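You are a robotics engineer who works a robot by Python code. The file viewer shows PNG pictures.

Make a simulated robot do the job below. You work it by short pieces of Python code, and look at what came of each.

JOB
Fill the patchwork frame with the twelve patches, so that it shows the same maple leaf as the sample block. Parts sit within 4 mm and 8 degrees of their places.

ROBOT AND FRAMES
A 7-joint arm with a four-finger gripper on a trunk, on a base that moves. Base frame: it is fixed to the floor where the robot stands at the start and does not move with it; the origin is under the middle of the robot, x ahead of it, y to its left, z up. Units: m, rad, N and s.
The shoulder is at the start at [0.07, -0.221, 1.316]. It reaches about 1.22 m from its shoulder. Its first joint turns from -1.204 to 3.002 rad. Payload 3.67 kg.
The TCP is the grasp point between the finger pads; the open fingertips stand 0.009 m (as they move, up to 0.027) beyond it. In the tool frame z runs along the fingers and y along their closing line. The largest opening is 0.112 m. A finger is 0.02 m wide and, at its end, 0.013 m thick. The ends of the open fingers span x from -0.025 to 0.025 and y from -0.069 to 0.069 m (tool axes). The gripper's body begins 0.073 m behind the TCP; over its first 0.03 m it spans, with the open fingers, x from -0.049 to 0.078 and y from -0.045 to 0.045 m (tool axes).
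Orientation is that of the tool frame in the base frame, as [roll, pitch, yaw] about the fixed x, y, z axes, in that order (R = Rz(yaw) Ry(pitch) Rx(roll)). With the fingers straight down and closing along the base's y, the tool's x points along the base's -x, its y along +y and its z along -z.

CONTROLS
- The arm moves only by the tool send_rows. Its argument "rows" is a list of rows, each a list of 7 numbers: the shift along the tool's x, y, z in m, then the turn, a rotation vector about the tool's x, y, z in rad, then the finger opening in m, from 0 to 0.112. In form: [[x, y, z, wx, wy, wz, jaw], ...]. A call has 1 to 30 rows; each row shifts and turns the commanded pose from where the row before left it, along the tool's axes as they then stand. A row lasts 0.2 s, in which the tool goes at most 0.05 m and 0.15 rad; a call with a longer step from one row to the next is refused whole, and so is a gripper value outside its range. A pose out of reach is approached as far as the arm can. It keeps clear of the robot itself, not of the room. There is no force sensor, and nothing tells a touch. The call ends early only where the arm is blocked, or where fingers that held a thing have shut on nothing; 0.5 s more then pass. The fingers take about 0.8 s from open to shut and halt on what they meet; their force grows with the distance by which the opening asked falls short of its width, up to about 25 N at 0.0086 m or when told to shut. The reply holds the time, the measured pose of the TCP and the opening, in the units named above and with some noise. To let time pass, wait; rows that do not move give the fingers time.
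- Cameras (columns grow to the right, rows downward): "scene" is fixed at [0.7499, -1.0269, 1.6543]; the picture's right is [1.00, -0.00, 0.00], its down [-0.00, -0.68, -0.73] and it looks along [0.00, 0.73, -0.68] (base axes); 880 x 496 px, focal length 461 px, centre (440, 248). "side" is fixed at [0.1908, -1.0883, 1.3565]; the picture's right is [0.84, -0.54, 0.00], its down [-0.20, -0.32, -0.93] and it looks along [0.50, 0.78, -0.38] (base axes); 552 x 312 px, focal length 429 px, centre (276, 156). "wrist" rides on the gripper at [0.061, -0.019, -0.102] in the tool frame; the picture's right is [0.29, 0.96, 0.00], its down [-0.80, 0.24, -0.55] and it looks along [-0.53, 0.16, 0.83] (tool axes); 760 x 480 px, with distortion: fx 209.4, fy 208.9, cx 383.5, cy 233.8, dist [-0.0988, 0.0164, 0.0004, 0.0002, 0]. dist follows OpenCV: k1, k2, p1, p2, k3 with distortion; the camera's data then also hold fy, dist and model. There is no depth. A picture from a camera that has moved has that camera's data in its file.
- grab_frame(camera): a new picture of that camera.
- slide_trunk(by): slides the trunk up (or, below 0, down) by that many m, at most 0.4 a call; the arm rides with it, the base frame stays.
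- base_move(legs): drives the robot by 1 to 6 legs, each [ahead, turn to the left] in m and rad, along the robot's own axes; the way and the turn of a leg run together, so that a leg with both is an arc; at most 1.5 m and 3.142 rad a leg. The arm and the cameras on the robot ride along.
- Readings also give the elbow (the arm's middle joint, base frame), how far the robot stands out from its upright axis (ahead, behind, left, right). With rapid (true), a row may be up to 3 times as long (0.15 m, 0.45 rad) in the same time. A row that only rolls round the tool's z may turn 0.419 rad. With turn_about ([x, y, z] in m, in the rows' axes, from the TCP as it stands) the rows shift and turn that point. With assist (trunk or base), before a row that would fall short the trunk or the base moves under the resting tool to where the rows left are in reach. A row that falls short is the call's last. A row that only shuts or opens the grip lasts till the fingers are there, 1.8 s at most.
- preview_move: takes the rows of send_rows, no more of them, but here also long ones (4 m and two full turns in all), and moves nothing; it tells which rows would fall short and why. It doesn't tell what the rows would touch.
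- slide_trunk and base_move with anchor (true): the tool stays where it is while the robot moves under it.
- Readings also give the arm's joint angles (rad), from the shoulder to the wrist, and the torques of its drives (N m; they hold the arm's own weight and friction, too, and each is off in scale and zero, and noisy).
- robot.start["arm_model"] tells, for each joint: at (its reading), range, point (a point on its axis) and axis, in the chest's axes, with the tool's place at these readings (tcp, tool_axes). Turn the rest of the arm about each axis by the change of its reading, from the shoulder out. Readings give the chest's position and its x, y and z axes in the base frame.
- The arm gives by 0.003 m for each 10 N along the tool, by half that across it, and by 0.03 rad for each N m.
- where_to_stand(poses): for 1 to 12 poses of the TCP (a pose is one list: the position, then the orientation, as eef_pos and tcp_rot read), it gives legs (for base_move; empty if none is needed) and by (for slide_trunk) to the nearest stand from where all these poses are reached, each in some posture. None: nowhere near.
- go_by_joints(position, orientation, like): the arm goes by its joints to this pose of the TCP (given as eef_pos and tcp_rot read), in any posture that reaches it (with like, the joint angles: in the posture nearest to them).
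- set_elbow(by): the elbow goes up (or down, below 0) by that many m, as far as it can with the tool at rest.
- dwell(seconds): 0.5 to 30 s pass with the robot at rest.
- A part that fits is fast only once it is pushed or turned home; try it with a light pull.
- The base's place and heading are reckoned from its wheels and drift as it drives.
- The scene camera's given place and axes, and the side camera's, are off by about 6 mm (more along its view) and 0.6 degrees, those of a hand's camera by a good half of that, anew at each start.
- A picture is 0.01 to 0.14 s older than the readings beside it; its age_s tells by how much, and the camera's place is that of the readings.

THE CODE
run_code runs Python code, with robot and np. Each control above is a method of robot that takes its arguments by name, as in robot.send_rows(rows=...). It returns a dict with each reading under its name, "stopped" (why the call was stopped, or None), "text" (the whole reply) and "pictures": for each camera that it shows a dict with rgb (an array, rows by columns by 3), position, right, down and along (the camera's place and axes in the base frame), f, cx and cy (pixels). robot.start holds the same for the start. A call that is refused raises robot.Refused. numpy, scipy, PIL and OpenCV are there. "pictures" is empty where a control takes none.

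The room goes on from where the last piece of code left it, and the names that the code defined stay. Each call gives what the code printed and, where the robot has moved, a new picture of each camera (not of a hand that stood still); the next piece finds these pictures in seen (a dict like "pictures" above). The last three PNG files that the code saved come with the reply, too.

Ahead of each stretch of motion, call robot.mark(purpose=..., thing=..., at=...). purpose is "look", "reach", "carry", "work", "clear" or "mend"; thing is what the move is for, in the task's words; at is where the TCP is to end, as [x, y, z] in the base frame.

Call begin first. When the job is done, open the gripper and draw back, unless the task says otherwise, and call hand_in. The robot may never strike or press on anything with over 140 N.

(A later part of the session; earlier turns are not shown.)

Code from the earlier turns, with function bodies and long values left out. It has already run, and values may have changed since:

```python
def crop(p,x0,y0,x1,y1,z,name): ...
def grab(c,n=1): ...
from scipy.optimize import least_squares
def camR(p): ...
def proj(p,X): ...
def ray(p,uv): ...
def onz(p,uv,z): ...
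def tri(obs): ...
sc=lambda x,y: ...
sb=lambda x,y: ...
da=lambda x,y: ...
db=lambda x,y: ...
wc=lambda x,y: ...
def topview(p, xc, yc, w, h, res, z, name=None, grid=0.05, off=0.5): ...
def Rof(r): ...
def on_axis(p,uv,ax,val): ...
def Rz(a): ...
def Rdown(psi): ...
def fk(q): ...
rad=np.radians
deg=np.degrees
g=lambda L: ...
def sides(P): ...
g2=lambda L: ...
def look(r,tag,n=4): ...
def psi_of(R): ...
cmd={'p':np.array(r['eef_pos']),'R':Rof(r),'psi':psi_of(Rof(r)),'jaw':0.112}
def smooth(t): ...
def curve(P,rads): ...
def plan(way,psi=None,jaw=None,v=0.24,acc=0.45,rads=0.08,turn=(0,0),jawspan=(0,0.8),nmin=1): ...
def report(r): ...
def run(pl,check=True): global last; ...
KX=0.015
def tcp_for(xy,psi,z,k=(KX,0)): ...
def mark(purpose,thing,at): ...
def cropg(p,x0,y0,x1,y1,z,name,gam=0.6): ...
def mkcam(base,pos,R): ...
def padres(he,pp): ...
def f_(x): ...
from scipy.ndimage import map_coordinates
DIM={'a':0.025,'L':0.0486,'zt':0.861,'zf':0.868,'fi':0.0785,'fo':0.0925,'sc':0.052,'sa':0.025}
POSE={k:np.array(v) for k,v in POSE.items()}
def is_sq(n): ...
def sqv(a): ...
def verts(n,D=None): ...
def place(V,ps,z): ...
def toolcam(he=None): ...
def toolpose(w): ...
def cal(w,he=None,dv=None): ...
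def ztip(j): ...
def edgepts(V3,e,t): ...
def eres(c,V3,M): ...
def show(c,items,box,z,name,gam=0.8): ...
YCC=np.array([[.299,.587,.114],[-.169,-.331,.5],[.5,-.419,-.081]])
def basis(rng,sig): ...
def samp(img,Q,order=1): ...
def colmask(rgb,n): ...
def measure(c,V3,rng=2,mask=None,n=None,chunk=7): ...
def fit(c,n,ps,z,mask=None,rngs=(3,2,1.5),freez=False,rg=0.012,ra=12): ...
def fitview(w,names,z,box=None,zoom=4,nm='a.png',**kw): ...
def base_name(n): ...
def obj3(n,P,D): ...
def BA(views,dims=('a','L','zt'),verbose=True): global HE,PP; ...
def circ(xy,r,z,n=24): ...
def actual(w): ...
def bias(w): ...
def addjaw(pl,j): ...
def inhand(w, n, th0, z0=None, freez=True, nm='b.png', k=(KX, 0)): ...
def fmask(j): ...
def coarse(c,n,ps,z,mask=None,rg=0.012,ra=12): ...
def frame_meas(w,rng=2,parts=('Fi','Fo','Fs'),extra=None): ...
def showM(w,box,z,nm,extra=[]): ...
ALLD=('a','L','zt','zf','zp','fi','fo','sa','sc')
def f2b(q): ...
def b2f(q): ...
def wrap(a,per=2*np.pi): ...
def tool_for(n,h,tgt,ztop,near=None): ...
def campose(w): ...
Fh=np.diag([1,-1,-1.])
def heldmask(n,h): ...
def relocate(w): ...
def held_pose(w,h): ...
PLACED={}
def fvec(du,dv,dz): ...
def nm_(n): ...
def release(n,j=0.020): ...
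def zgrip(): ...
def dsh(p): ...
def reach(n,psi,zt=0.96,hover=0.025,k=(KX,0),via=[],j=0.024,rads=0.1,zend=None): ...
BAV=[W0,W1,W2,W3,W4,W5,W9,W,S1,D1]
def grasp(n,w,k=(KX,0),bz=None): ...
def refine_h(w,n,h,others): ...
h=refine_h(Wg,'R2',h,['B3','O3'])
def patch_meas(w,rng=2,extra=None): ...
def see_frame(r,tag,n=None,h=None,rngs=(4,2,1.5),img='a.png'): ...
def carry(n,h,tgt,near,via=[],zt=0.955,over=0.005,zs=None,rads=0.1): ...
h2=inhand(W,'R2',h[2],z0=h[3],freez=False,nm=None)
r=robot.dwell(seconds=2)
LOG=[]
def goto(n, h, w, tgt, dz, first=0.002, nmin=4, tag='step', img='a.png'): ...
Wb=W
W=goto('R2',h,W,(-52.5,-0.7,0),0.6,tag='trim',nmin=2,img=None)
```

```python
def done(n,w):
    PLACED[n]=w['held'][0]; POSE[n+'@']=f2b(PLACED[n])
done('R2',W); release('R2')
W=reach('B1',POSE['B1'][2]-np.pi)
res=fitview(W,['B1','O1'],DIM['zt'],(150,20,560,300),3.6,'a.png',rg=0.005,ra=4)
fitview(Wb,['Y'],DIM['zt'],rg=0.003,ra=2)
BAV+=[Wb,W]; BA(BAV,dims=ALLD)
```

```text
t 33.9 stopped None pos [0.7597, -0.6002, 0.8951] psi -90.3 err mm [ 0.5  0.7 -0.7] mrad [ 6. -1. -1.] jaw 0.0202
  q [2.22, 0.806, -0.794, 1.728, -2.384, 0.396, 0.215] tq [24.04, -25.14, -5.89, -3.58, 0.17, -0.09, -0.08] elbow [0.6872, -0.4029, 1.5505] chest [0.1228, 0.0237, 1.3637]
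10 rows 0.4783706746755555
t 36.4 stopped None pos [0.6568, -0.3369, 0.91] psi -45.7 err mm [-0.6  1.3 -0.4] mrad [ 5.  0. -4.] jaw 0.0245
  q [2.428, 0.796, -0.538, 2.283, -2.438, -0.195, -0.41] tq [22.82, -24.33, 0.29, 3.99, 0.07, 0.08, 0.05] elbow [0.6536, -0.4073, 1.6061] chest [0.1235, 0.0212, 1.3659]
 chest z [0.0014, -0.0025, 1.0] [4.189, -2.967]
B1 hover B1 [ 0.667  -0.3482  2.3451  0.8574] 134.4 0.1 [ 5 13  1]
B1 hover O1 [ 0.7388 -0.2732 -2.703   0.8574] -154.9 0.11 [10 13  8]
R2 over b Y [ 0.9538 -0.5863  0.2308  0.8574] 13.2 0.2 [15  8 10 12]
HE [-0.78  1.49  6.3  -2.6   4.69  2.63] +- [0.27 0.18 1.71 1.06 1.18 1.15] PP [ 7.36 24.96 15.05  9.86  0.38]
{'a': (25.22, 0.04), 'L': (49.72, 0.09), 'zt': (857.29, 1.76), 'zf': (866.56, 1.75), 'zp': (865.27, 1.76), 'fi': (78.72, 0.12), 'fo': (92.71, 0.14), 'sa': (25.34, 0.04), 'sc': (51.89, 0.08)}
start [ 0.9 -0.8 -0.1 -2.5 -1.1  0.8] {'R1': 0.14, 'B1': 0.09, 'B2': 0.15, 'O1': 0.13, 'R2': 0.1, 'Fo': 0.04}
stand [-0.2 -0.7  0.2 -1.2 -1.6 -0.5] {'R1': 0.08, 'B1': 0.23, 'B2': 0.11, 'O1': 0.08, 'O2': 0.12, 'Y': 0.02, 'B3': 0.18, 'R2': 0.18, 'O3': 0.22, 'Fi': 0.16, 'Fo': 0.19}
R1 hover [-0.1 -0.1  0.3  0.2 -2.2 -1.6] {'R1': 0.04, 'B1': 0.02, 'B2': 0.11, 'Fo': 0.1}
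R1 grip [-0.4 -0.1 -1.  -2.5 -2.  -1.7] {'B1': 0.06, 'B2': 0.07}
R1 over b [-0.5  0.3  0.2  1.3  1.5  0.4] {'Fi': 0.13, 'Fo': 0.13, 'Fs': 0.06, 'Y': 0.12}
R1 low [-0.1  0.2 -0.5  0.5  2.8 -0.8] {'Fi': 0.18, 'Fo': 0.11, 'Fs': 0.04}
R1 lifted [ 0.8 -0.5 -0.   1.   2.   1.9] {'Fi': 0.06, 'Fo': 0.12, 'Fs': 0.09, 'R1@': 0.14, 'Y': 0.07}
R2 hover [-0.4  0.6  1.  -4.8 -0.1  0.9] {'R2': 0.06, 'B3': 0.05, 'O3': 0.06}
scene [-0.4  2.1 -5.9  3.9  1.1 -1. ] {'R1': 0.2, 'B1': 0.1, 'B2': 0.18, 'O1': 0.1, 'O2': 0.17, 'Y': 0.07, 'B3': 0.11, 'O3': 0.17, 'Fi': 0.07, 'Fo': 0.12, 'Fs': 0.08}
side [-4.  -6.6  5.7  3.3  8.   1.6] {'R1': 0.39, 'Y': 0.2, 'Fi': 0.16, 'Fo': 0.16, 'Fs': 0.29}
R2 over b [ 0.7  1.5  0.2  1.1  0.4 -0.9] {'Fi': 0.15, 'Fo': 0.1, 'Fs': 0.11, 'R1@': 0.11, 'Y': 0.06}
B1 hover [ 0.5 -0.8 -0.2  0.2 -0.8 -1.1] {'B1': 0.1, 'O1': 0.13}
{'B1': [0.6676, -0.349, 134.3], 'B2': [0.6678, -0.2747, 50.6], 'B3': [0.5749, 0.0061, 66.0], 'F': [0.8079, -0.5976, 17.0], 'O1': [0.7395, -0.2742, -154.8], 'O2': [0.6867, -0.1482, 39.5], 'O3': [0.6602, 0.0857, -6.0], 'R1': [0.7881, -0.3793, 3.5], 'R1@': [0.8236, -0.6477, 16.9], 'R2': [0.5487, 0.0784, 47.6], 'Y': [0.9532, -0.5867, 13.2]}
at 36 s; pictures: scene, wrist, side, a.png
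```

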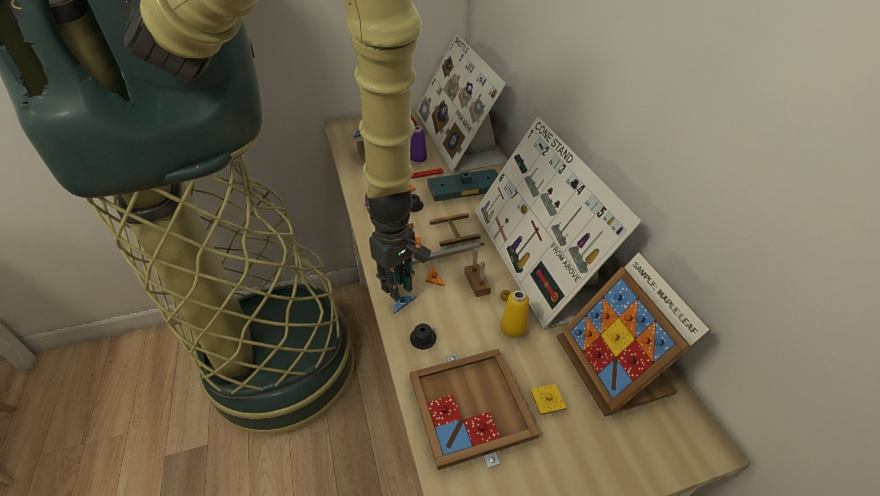

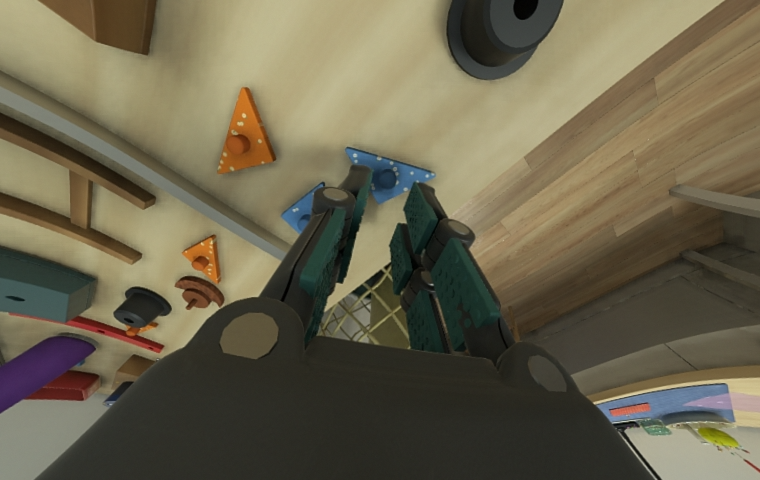

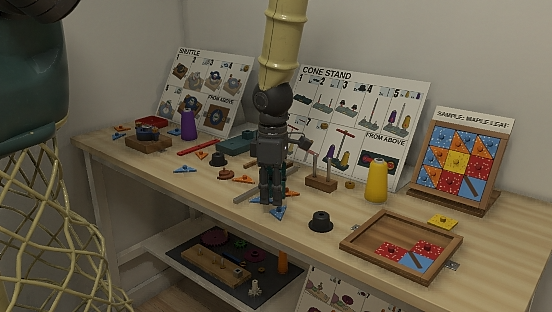

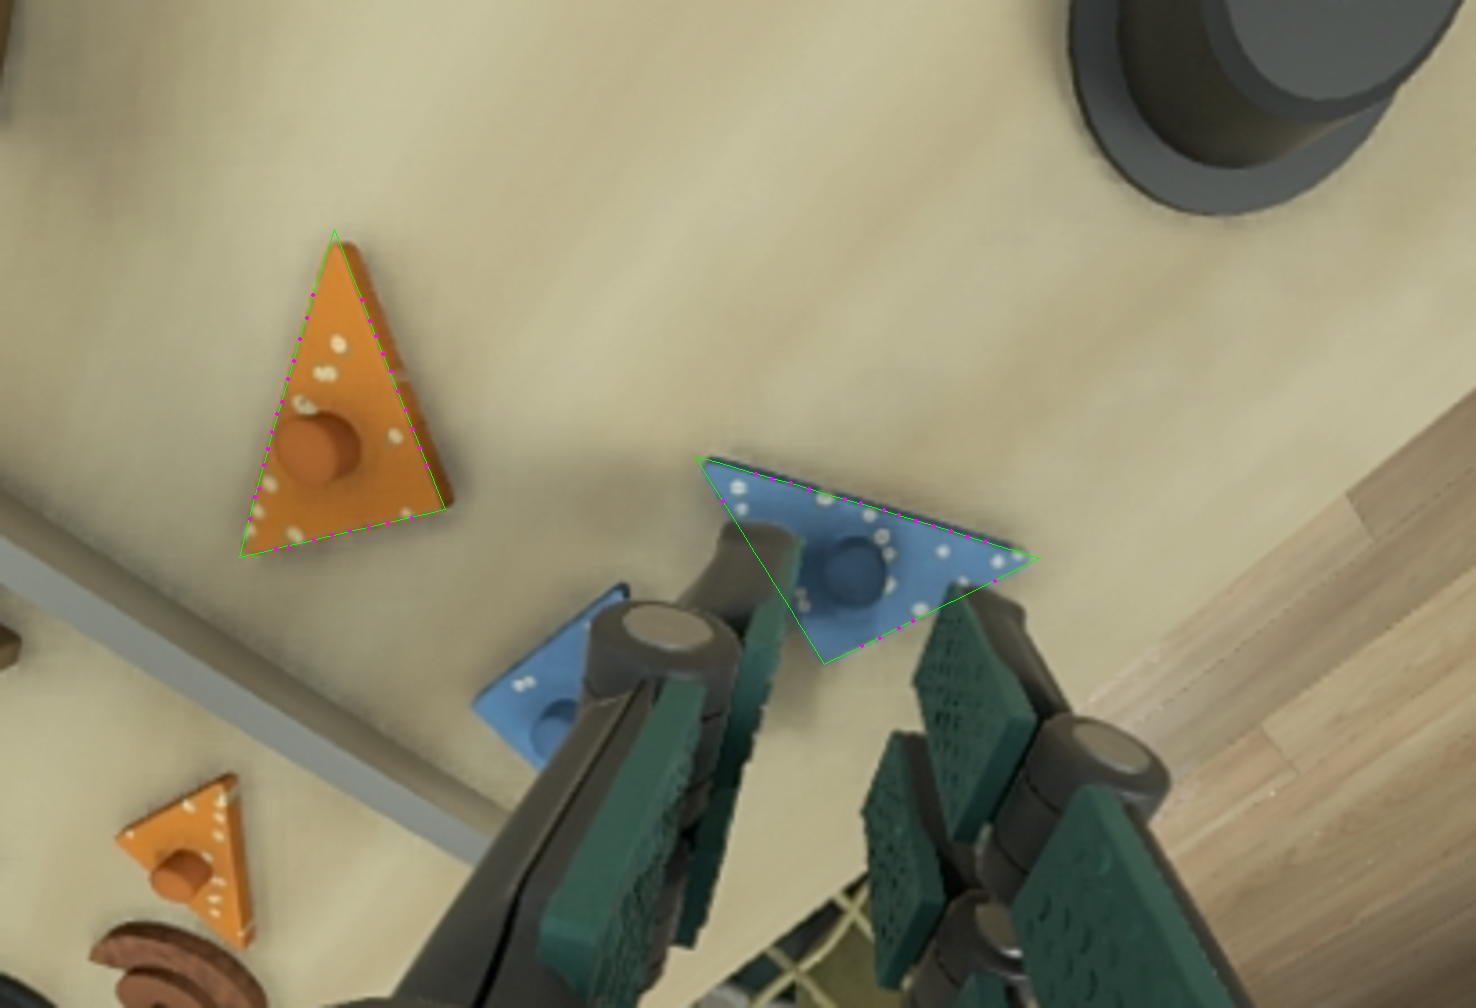

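```python
import inspect
def measure(c,V3,rng=2,mask=None,n=None,chunk=7):
    img=c['rgb'].astype(np.float32); H,Wd=img.shape[:2]; out=[]; ts,T0,Ww,QY=basis(rng,0.65); QC=basis(rng,0.9)[3]; top=None
    if n is not None and n not in('Fi','Fo'):
        wt=np.random.RandomState(0).dirichlet(np.ones(len(V3))*0.4,600); uv=proj(c,wt@V3); col=samp(img,uv); k=colmask(col,n)
        if mask is not None: k&=map_coordinates(mask,[uv[:,1]-.5,uv[:,0]-.5],order=0,mode='nearest')==0
        if k.sum()<15: return None
        top=np.median(col[k],0)
    for e in range(len(V3)):
        uv=proj(c,edgepts(V3,np.full(12,e),np.linspace(0,1,12))); N=int(np.clip(np.linalg.norm(np.diff(uv,axis=0),axis=1).sum(),14,150))
        m=0.06 if len(V3)==4 else min(0.14,(rng+3.5)/N); Tt=np.linspace(m,1-m,N); E=np.full(N,e)
        X=edgepts(V3,E,Tt); uv=proj(c,X); tg=proj(c,edgepts(V3,E,Tt+1e-3))-uv; tg/=np.linalg.norm(tg,axis=1)[:,None]; nr=np.c_[-tg[:,1],tg[:,0]]
        cc=(X-c['position'])@camR(c); ok=(cc[:,2]>0.02)&(np.hypot(cc[:,0],cc[:,1])<2.3*cc[:,2])&(uv[:,0]>5)&(uv[:,0]<Wd-5)&(uv[:,1]>5)&(uv[:,1]<H-5)
        Q=uv[:,None]+nr[:,None]*ts[None,:,None]
        if mask is not None: ok&=map_coordinates(mask,[Q[...,1]-.5,Q[...,0]-.5],order=0,mode='nearest')[:,np.abs(ts)<1.6].max(1)==0
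        idx=np.where(ok)[0]
        if len(idx)<4: continue
        prof=samp(img,Q)
        for runi in np.split(idx,np.where(np.diff(idx)>1)[0]+1):
            if len(runi)<4: continue
            for ch in np.array_split(runi,max(1,len(runi)//(chunk if len(idx)>20 else 4))):
                if top is not None:
                    dev=np.linalg.norm(prof[ch][:,ts<-rng+0.3]-top,axis=2).max(1); ch=ch[dev<0.33*np.linalg.norm(top)]
                    if len(ch)<2: continue
                P=np.median(prof[ch],0); ref=P[:4].mean(0)
                if np.linalg.norm(P-ref,axis=1).max()<18: continue
                Yv=np.r_[P,[1.0*ref],[0.5*0.42*ref],[0.01*P[-1]]]@YCC.T
                cost=(Yv**2).sum()-((Yv[:,0]@QY)**2).sum(1)-((Yv[:,1]@QC)**2).sum(1)-((Yv[:,2]@QC)**2).sum(1)
                k=cost.argmin()
                if abs(T0[k])>rng-0.05: continue
                i=ch[len(ch)//2]; out.append((e,Tt[i],*(uv[i]+nr[i]*T0[k]),*nr[i],Ww[k]))
    return np.array(out) if len(out)>=3 else None
def inhand2(w,n,h0,rngs=(3,2,1.5),nm='b.png'):
    c=toolcam(); c=mkcam(w,Fh@c['position'],Fh@camR(c)); V=verts(n); x=np.array(h0,float); m=fmask(w['jaw'])
    for rn in rngs:
        M=measure(c,place(V,x,x[3]),rn,m,n)
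        x=least_squares(lambda y:np.r_[eres(c,place(V,y,y[3]),M)/0.3,(y-h0)/[0.002,0.0004,0.015,0.0003]],x,loss='soft_l1',x_scale=[1e-3,1e-3,0.03,1e-3]).x
    e=eres(c,place(V,x,x[3]),M)
    print('in hand',n,(x[[0,1,3]]*1e3).round(2),deg(x[2]).round(2),'expected',(h0[[0,1,3]]*1e3).round(2),deg(h0[2]).round(2),np.median(abs(e)).round(2),np.bincount(M[abs(e)<0.6,0].astype(int),minlength=len(V)))
    if nm: show(c,[(place(V,x,x[3]),M)],(310,115,470,245),6,nm)
    return x
def grasp(n,w,others=[],k=(KX,0),bz=-0.0004):
    b=bias(w); print('bias',b*1e3); b[2]=(b[2]+bz)/2
    tg=tcp_for(POSE[n],cmd['psi'],zgrip(),k)
    r=run(addjaw(plan([tg-b],v=0.1,acc=0.2),0.007)); w=look(r,n+' grip')
    if others:
        fitview(w,others,DIM['zt'],rg=0.004,ra=2)
        if w.get('M'): relocate(w)
    p,R=actual(w); X=Fh@R.T@(np.r_[POSE[n][:2],DIM['zt']]-p); print('knob was at',X*1e3,'bias',bias(w)*1e3)
    return w,inhand2(w,n,np.array([X[0],0.0001,POSE[n][2]-psi_of(R),X[2]]))
def zgrip(): return DIM['zt']+0.0292
Wg,h=grasp('B1',W,['O1'])
```

```text
bias [-0.454  -0.6504 -0.4577]
t 38.5 stopped None pos [0.6583, -0.3369, 0.8867] psi -45.7 err mm [ 0.8  0.7 -0.2] mrad [6. 1. 3.] jaw 0.0123
  q [2.375, 0.843, -0.494, 2.25, -2.447, -0.222, -0.422] tq [22.83, -23.71, 0.42, 4.13, 0.21, 0.19, 0.08] elbow [0.66, -0.4185, 1.5819] chest [0.1212, 0.023, 1.3644]
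B1 grip O1 [ 0.7398 -0.2746 -2.7026  0.8573] -154.8 0.16 [14 14  9]
knob was at [ 15.6889  -0.5367 -28.887 ] bias [-0.6323 -0.0116 -0.6807]
in hand B1 [ 16.71   0.19 -28.77] 180.06 expected [ 15.69   0.1  -28.89] 179.87 0.11 [ 2 12  3]
at 39 s; pictures: scene, wrist, side, b.png
```

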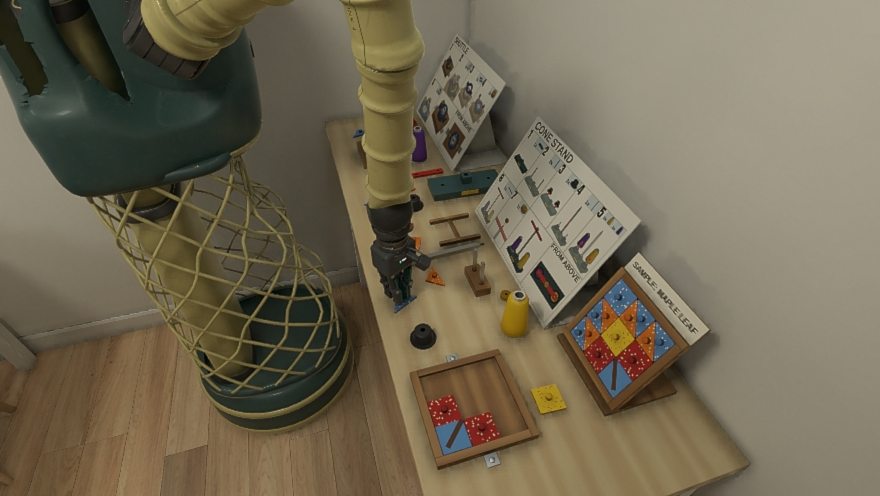

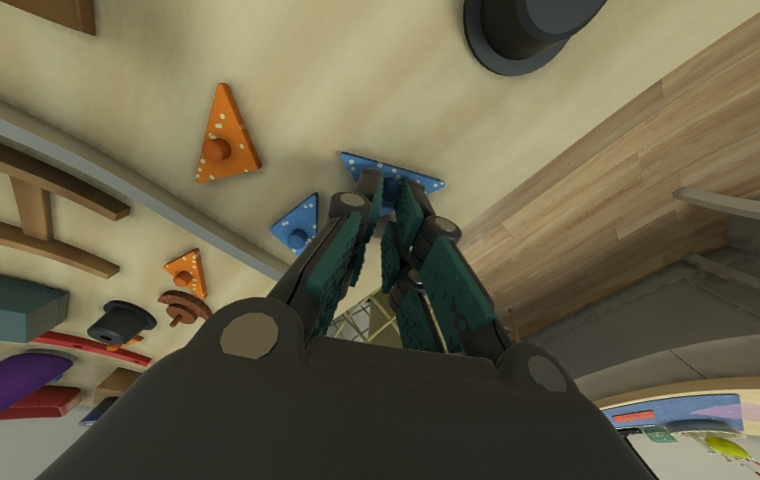

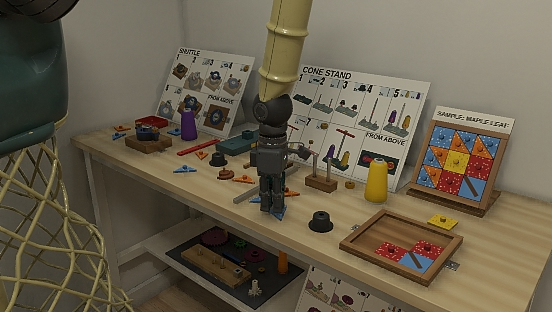

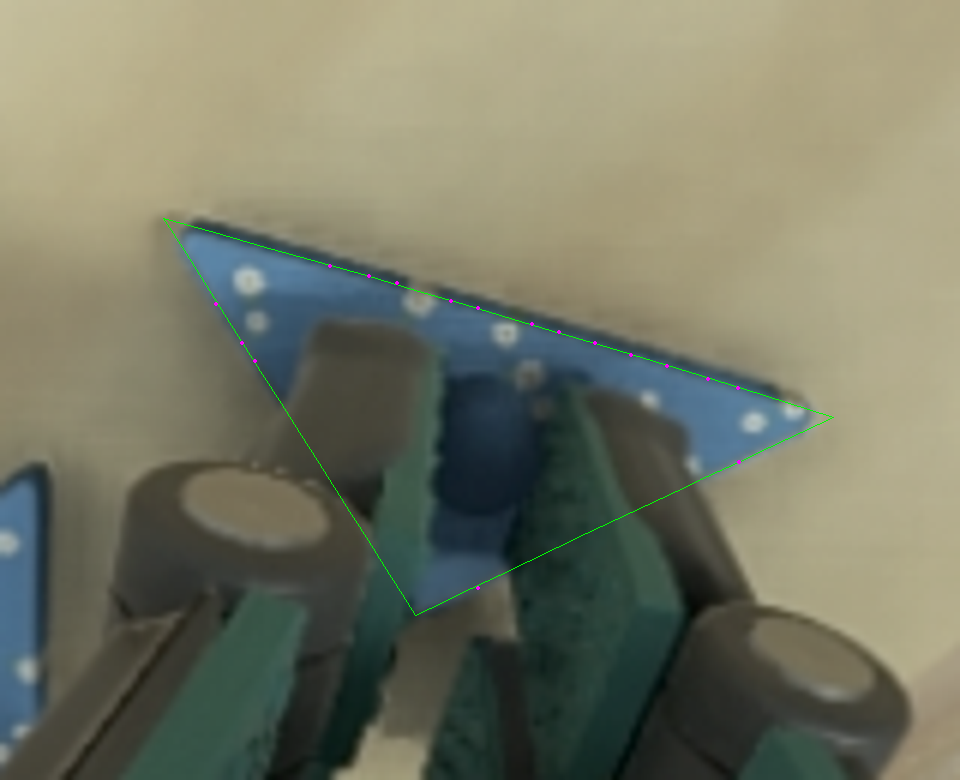

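```python
def hold(pl,k):
    rows,st=pl; return rows+[[0,0,0,0,0,0,st[-1]['jaw']]]*k,st+[st[-1]]*k
def carry(n,h,tgt,near,via=[],zt=0.955,over=0.0035,zs=None,rads=0.1,nhold=4,b=(0,0,0)):
    tg,psi=tool_for(n,h,[tgt[0]*1e-3,tgt[1]*1e-3,rad(tgt[2])],DIM['zf']+0.005+over,near); mark('carry',nm_(n),tg-[0,0,over+0.006]); tg=tg-np.array(b)*1e-3
    pl=plan([np.r_[cmd['p'][:2],zs or zt]]+via+[np.r_[tg[:2],zt+0.01],tg],psi,rads=rads,turn=(0.02,0.02),acc=0.3); print(len(pl[0]),'rows')
    r=run(hold(pl,nhold)); print(r.get("joints allow a turn about the tool's z of")); w=see_frame(r,n+' over',n,h)
    h2=inhand2(w,n,h,rngs=(2,1.5),nm=None); return w,h2
W,h2=carry('B1',h,(-60,60,135),rad(-28))
def placed_fit(w,names=None,update=True):
    for n in names or PLACED:
        M=w['M'].get(n+'@')
        if M is None or len(M)<8: continue
        c=cal(w); x0=POSE[n+'@']
        x=least_squares(lambda y:np.r_[eres(c,place(verts(n),y,DIM['zp']),M)/0.3,(y-x0)/[0.0005,0.0005,0.01]],x0,loss='soft_l1',x_scale=[1e-3,1e-3,0.03]).x
        q=b2f(x); print('  ',n,(q[:2]*1e3).round(2),deg(wrap(q[2])).round(2),'was',(b2f(x0)[:2]*1e3).round(2),deg(wrap(b2f(x0)[2])).round(2),np.bincount(M[:,0].astype(int),minlength=len(verts(n))))
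        if update: POSE[n+'@']=x; PLACED[n]=q
placed_fit(W)
```

```text
11 rows
t 41.8 stopped None pos [0.7185, -0.5487, 0.9034] psi -28.1 err mm [ 0.2  1.  -0.4] mrad [ 1. -4. -6.] jaw 0.0123
  q [2.361, 0.82, -0.799, 1.899, -2.454, 0.232, -0.848] tq [22.05, -27.75, -4.93, -2.49, 0.03, 0.19, 0.15] elbow [0.6617, -0.4191, 1.5858] chest [0.1211, 0.023, 1.3642]
[4.363, -2.443]
 dv [-0.3  1.4 -0.8  1.6  2.7 -0.8] bias [-0.23  1.72 -1.25] {'Fi': (31, 0.14), 'Fo': (34, 0.46), 'Fs': (51, 0.14), 'R1@': (18, 0.18), 'R2@': (42, 0.11)} chest z [0.0004, -0.0005, 1.0]
 held at [-59.46  61.97] angle 134.66 top over final 8.53 mm
in hand B1 [ 16.58   0.08 -28.71] 180.65 expected [ 16.71   0.19 -28.77] 180.06 0.09 [1 7 4]
   R1 [  0.27 -52.64] -0.16 was [  0.39 -52.56] -0.05 [ 0  7 11  0]
   R2 [-51.96  -1.11] 0.35 was [-51.96  -1.24] 0.24 [13 11 10  8]
at 42 s; pictures: scene, wrist, side, a.png
```

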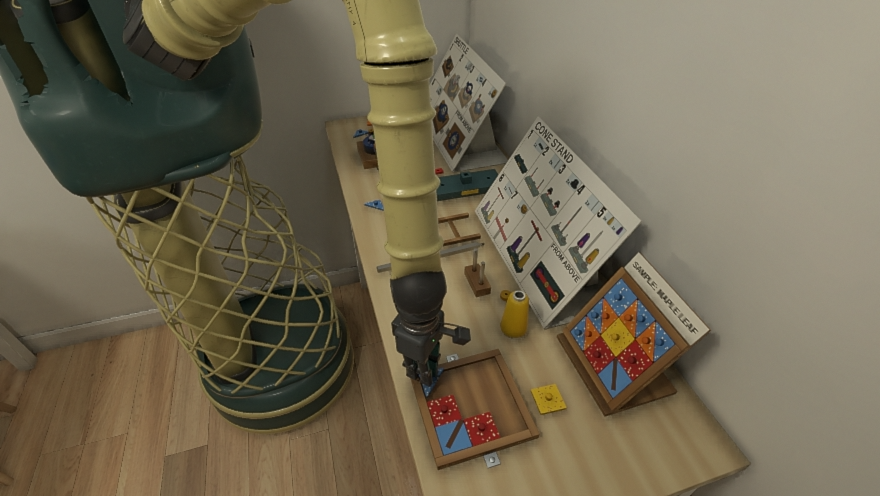

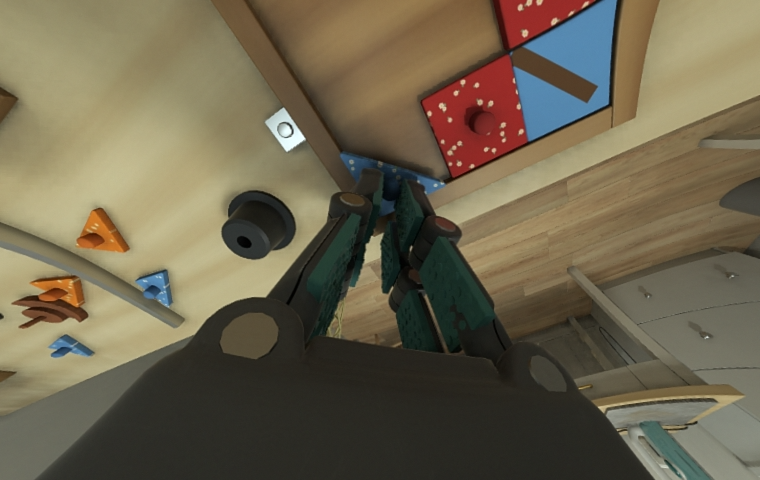

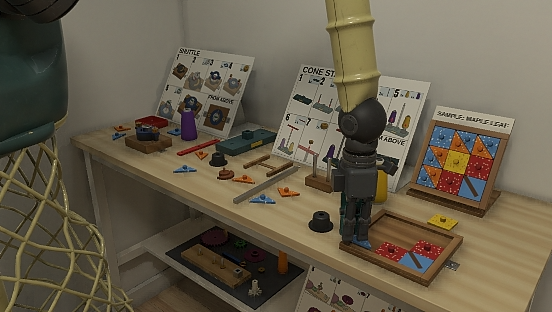

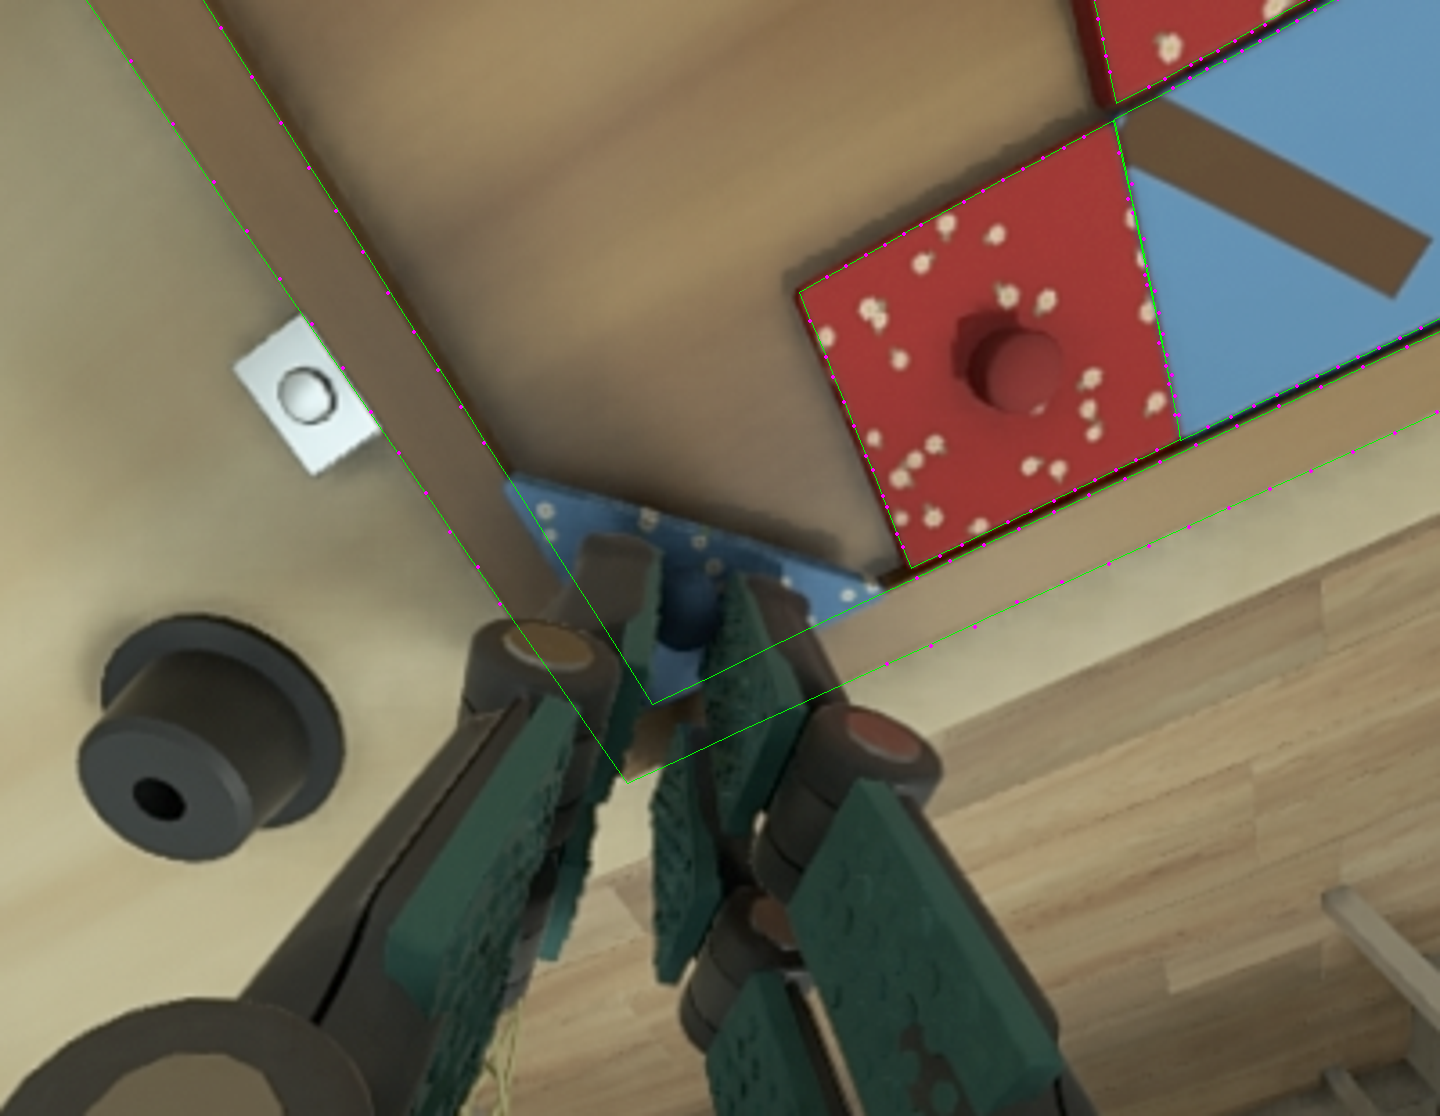

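```python
h=(h+h2)/2; W['held']=held_pose(W,h); BAV.append(W)
W=goto('B1',h,W,(-60.9,61.0,135),0.9,first=0.0005,tag='in',nmin=5)
```

```text
move [-1.36 -0.98] -7.66 turn 0.04
t 43.2 stopped None pos [0.7166, -0.5496, 0.8946] psi -28.0 err mm [-0.7  1.4 -1.6] mrad [ 1. -3. -7.] jaw 0.0123
  q [2.354, 0.833, -0.792, 1.895, -2.452, 0.222, -0.855] tq [23.07, -29.15, -3.94, -2.76, 0.18, 0.12, 0.11] elbow [0.6614, -0.4273, 1.5794] chest [0.122, 0.0216, 1.3653]
 dv [ 0.3  0.1 -0.2  1.8  1.5 -0.2] bias [-0.37  0.38 -1.33] {'Fi': (34, 0.16), 'Fo': (32, 0.44), 'Fs': (53, 0.11), 'R1@': (17, 0.05), 'R2@': (49, 0.1)} chest z [0.001, -0.0021, 1.0]
 held at [-61.4   59.77] angle 134.95 top over final 0.83 mm
 miss (u,v,z,angle) [-0.5  -1.23 -0.07 -0.05]
at 43 s; pictures: scene, wrist, side, a.png
```

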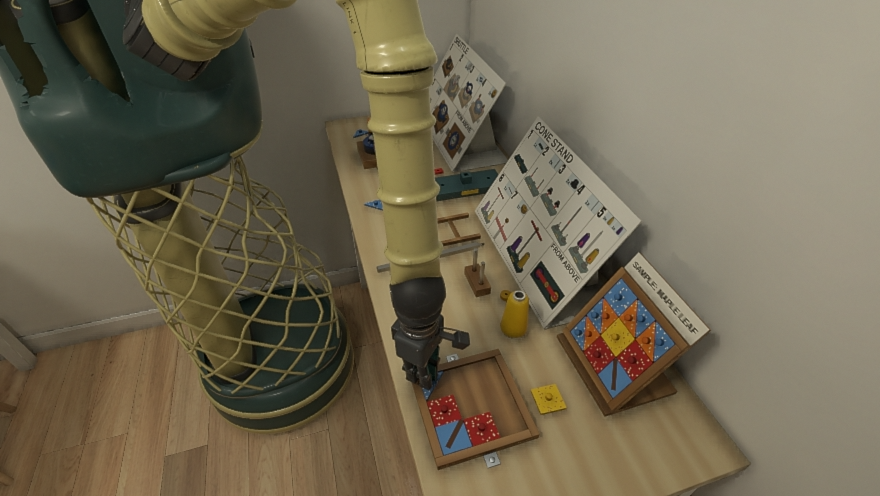

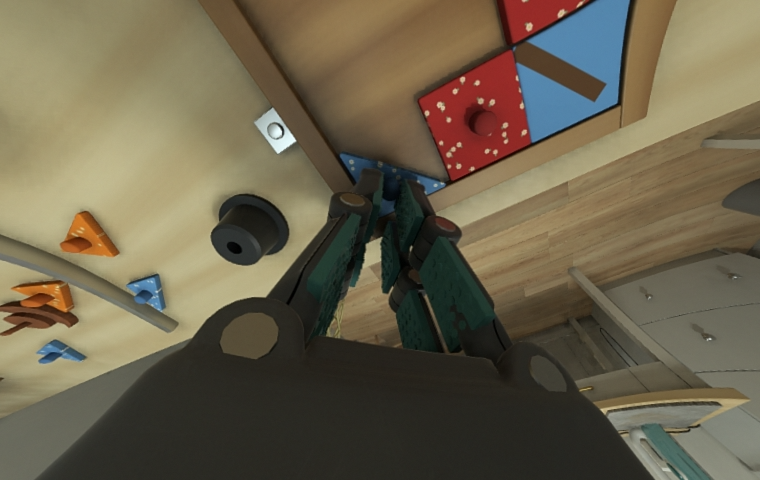

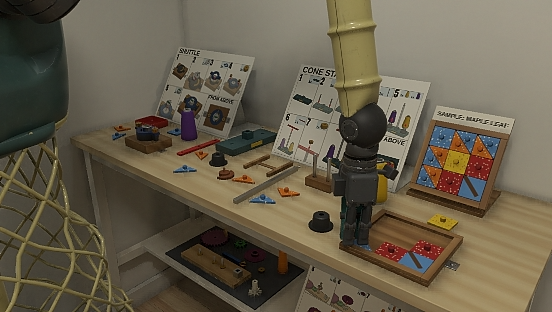

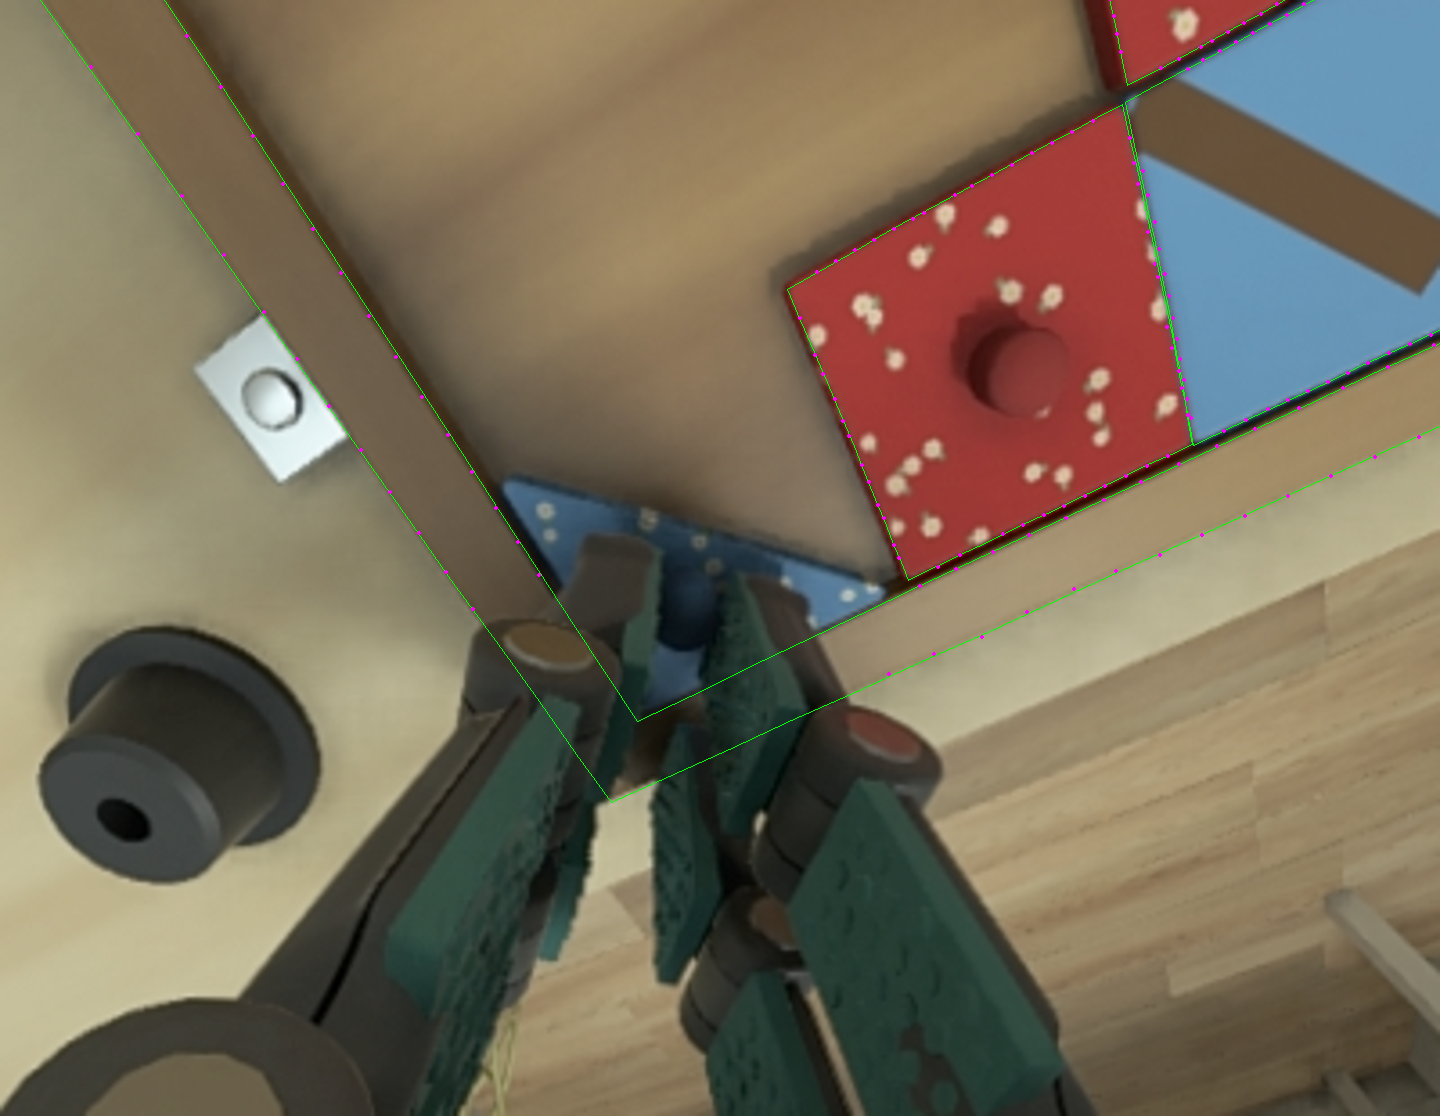

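```python
W=goto('B1',h,W,(-61.5,61.5,135),0.6,tag='trim',nmin=2,img=None)
```

```text
move [-0.11  1.72] -0.23 turn 0.05
t 43.6 stopped None pos [0.7169, -0.5475, 0.8948] psi -28.0 err mm [ 0.2  1.9 -1.1] mrad [ 1. -4. -3.] jaw 0.0123
  q [2.356, 0.833, -0.791, 1.897, -2.454, 0.218, -0.857] tq [21.69, -28.04, -3.23, -1.57, 0.01, 0.6, -0.06] elbow [0.6614, -0.4273, 1.5794] chest [0.1215, 0.0243, 1.3648]
 dv [ 0.2  0.2  0.4  0.9  1.9 -3.3] bias [-0.46  1.12  0.07] {'Fi': (31, 0.11), 'Fo': (33, 0.47), 'Fs': (53, 0.15), 'R1@': (16, 0.06), 'R2@': (45, 0.09)} chest z [0.0004, -0.0005, 1.0]
 held at [-61.38  62.2 ] angle 135.08 top over final 2.01 mm
 miss (u,v,z,angle) [0.12 0.7  1.41 0.08]
at 44 s; pictures: scene, wrist, side
```

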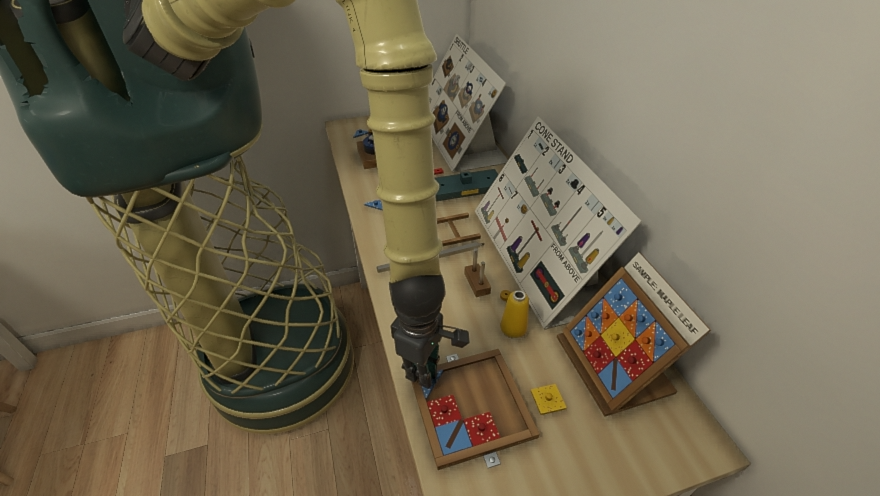

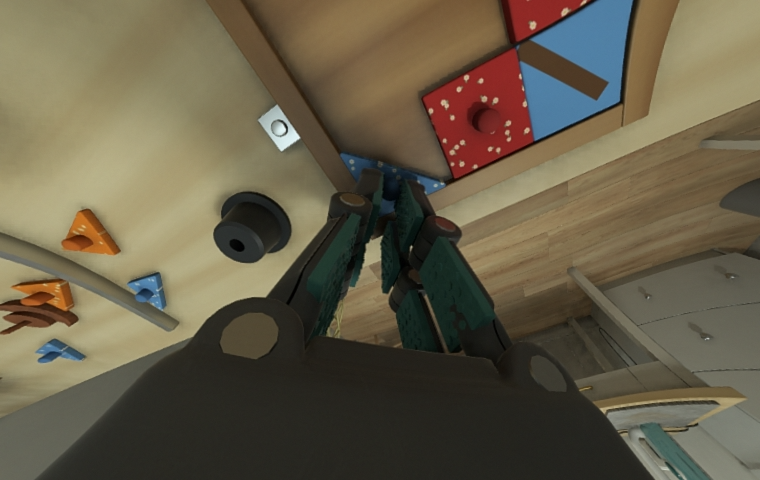

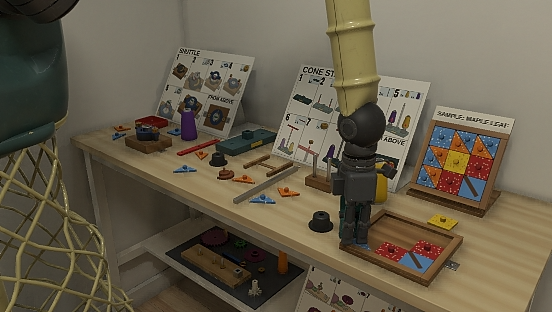

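```python
import io,contextlib
def quiet(f,*a,**k):
    with contextlib.redirect_stdout(io.StringIO()): return f(*a,**k)
for i in range(5):
    r=robot.dwell(seconds=0.5); W=quiet(see_frame,r,'dw','B1',h,img=None); q,z=W['held']
    print(r['time_s'],(q[:2]*1e3).round(2),round((z-DIM['zp'])*1e3,2),'bias',(bias(W)*1e3).round(2),r['chest axes'][2],r['chest position'],r['joint angles'][:4],r['elbow'])
```

```text
44.1 [-61.17  62.09] 1.49 bias [-0.24  0.91 -0.42] [0.0006, -0.0009, 1.0] [0.1218, 0.0238, 1.3648] [2.354, 0.833, -0.791, 1.895] [0.6614, -0.4273, 1.5794]
44.6 [-61.23  62.13] 1.63 bias [-0.34  0.96 -0.3 ] [0.0006, -0.0008, 1.0] [0.1217, 0.024, 1.3648] [2.354, 0.833, -0.791, 1.895] [0.6614, -0.4273, 1.5794]
45.1 [-61.2   62.15] 1.62 bias [-0.31  1.01 -0.31] [0.0006, -0.0007, 1.0] [0.1217, 0.024, 1.3648] [2.354, 0.833, -0.791, 1.895] [0.6614, -0.4273, 1.5794]
45.6 [-61.21  62.16] 1.67 bias [-0.32  1.01 -0.26] [0.0006, -0.0007, 1.0] [0.1217, 0.024, 1.3648] [2.354, 0.833, -0.791, 1.895] [0.6614, -0.4273, 1.5794]
46.2 [-61.21  62.16] 1.62 bias [-0.34  1.01 -0.31] [0.0006, -0.0007, 1.0] [0.1217, 0.024, 1.3648] [2.354, 0.833, -0.791, 1.895] [0.6614, -0.4273, 1.5794]
at 46 s; pictures: scene, wrist, side
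```

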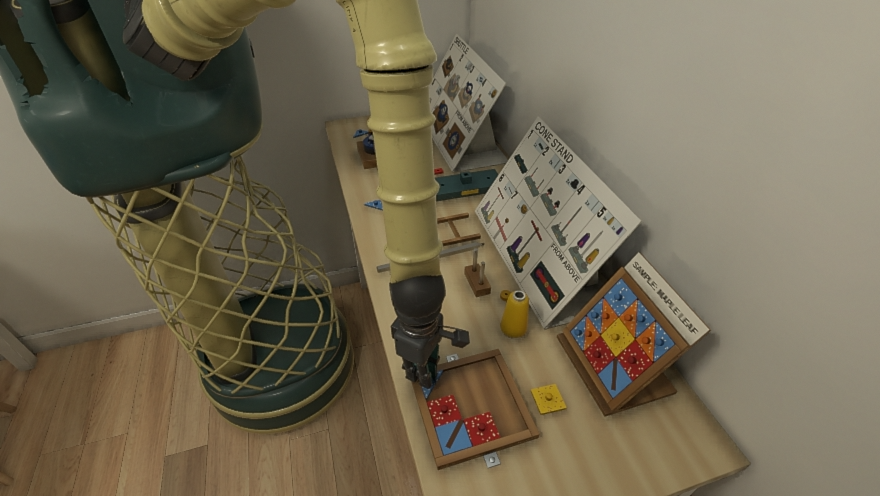

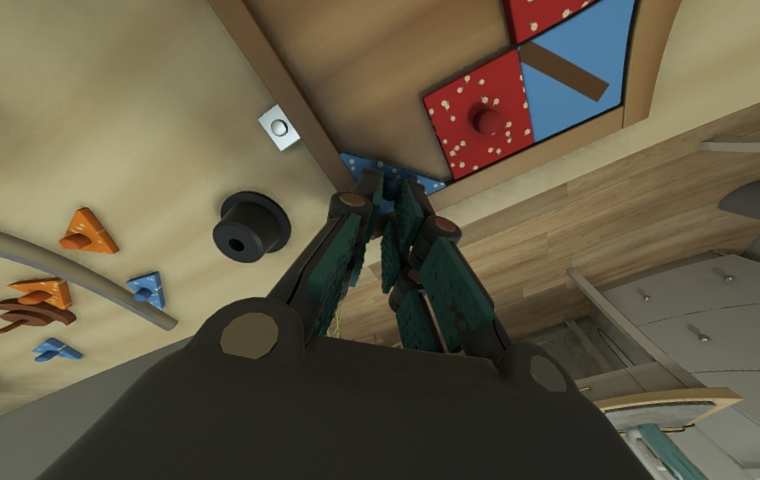

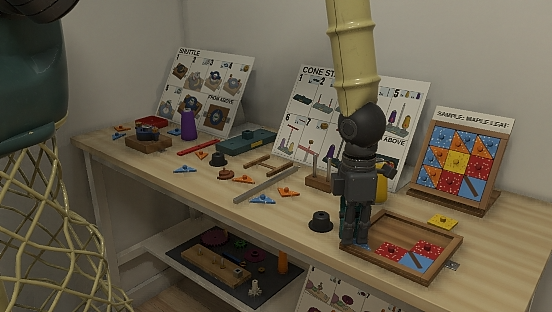

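```python
def setdown(n,w,j=0.020,d=(0,0),dz=0.4):
    q,z=w['held']; done(n,w); PLACED[n]=q+np.r_[np.array(d)*1e-3,0]; POSE[n+'@']=f2b(PLACED[n]); Z=min(0,dz-(z-DIM['zp'])*1e3)
    if Z<-0.5 or np.hypot(*d)>0: run(plan([cmd['p']+fvec(d[0],d[1],Z)],nmin=3))
    return release(n,j)
def foot(xy,psi,j,z,k=(KX,0)):
    p=tcp_for(xy,psi,z,k); out=[]
    for sx in(1,-1):
        for sy in(1,-1):
            out.append((p+np.array([[sx*a,sy*b,0] for a,b in[(0.005,j/2),(0.025,j/2),(0.025,j/2+0.013),(0.005,j/2+0.013)]])@Rdown(psi).T,None))
    return out
def hovercheck(w,n,others=[],k=(KX,0),rg=0.005,ra=4):
    res=fitview(w,[n]+others,DIM['zt'],rg=rg,ra=ra)
    for m in res: POSE[m]=res[m][:3] if m not in KNOWN else POSE[m]
    if any(m in KNOWN for m in res):
        M=w['M']; w['M']={m:M[m] for m in M if m in KNOWN}; relocate(w); print('dv',w['dv']*1e3)
        res=fitview(w,list(res),DIM['zt'],rg=0.003,ra=2)
        for m in res:
            if m==n or m not in KNOWN: POSE[m]=res[m][:3]
    f=fit(cal(w),n,POSE[n],DIM['zt'],fmask(w['jaw']),rg=0,freez=True); print('height by size: %.2f mm'%((f[0][3]-DIM['zt'])*1e3))
    showM(w,(170,20,600,310),3.4,'a.png',foot(POSE[n],cmd['psi'],cmd['jaw'],DIM['zt']+0.004,k))
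KNOWN={'B2','B3','O1','O2','O3','Y'}
setdown('B1',W)
W=reach('B2',rad(15)); hovercheck(W,'B2',['O1','O2'])
```

```text
t 47.0 stopped None pos [0.7163, -0.548, 0.8934] psi -28.0 err mm [-0.4  1.4 -1.3] mrad [-0. -6. -1.] jaw 0.0123
  q [2.354, 0.836, -0.789, 1.895, -2.454, 0.216, -0.86] tq [21.97, -26.93, -3.84, -0.93, 0.07, 0.6, 0.0] elbow [0.663, -0.4236, 1.5785] chest [0.1219, 0.0242, 1.3648]
t 47.9 stopped None pos [0.7162, -0.5481, 0.8933] psi -28.0 err mm [-0.5  1.3 -1.4] mrad [-0. -6. -1.] jaw 0.0195
  q [2.354, 0.836, -0.789, 1.895, -2.454, 0.218, -0.86] tq [23.05, -26.83, -4.64, -2.9, 0.03, 0.09, 0.01] elbow [0.663, -0.4236, 1.5785] chest [0.1217, 0.024, 1.3648]
10 rows 0.45289647057572435
t 50.9 stopped None pos [0.6531, -0.2772, 0.911] psi 15.0 err mm [-0.2  1.4 -0.5] mrad [ 5. -1. -1.] jaw 0.0237
  q [2.351, 0.742, -0.4, 2.33, -2.477, -0.258, -1.321] tq [26.0, -19.91, -0.02, 3.77, 0.15, 0.06, 0.03] elbow [0.6798, -0.3719, 1.6038] chest [0.1218, 0.025, 1.3654]
 chest z [0.0002, -0.0001, 1.0] [5.061, -2.094]
B2 hover B2 [ 0.6682 -0.2741  0.8791  0.8573] 50.4 0.18 [4 4 5]
B2 hover O1 [ 0.7396 -0.2738 -2.7016  0.8573] -154.8 0.19 [12 16 12]
B2 hover O2 [ 0.6871 -0.1485  0.6953  0.8573] 39.8 0.17 [12 14 12]
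dv [-0.1452 -0.3094  1.0925 -0.4165  3.0123  0.5502]
B2 hover B2 [ 0.6677 -0.2747  0.8868  0.8573] 50.8 0.14 [4 4 5]
B2 hover O1 [ 0.7394 -0.2742 -2.7024  0.8573] -154.8 0.09 [12 16 12]
B2 hover O2 [ 0.6866 -0.1481  0.6951  0.8573] 39.8 0.09 [12 14 12]
height by size: 0.18 mm
at 51 s; pictures: scene, wrist, side, a.png
```

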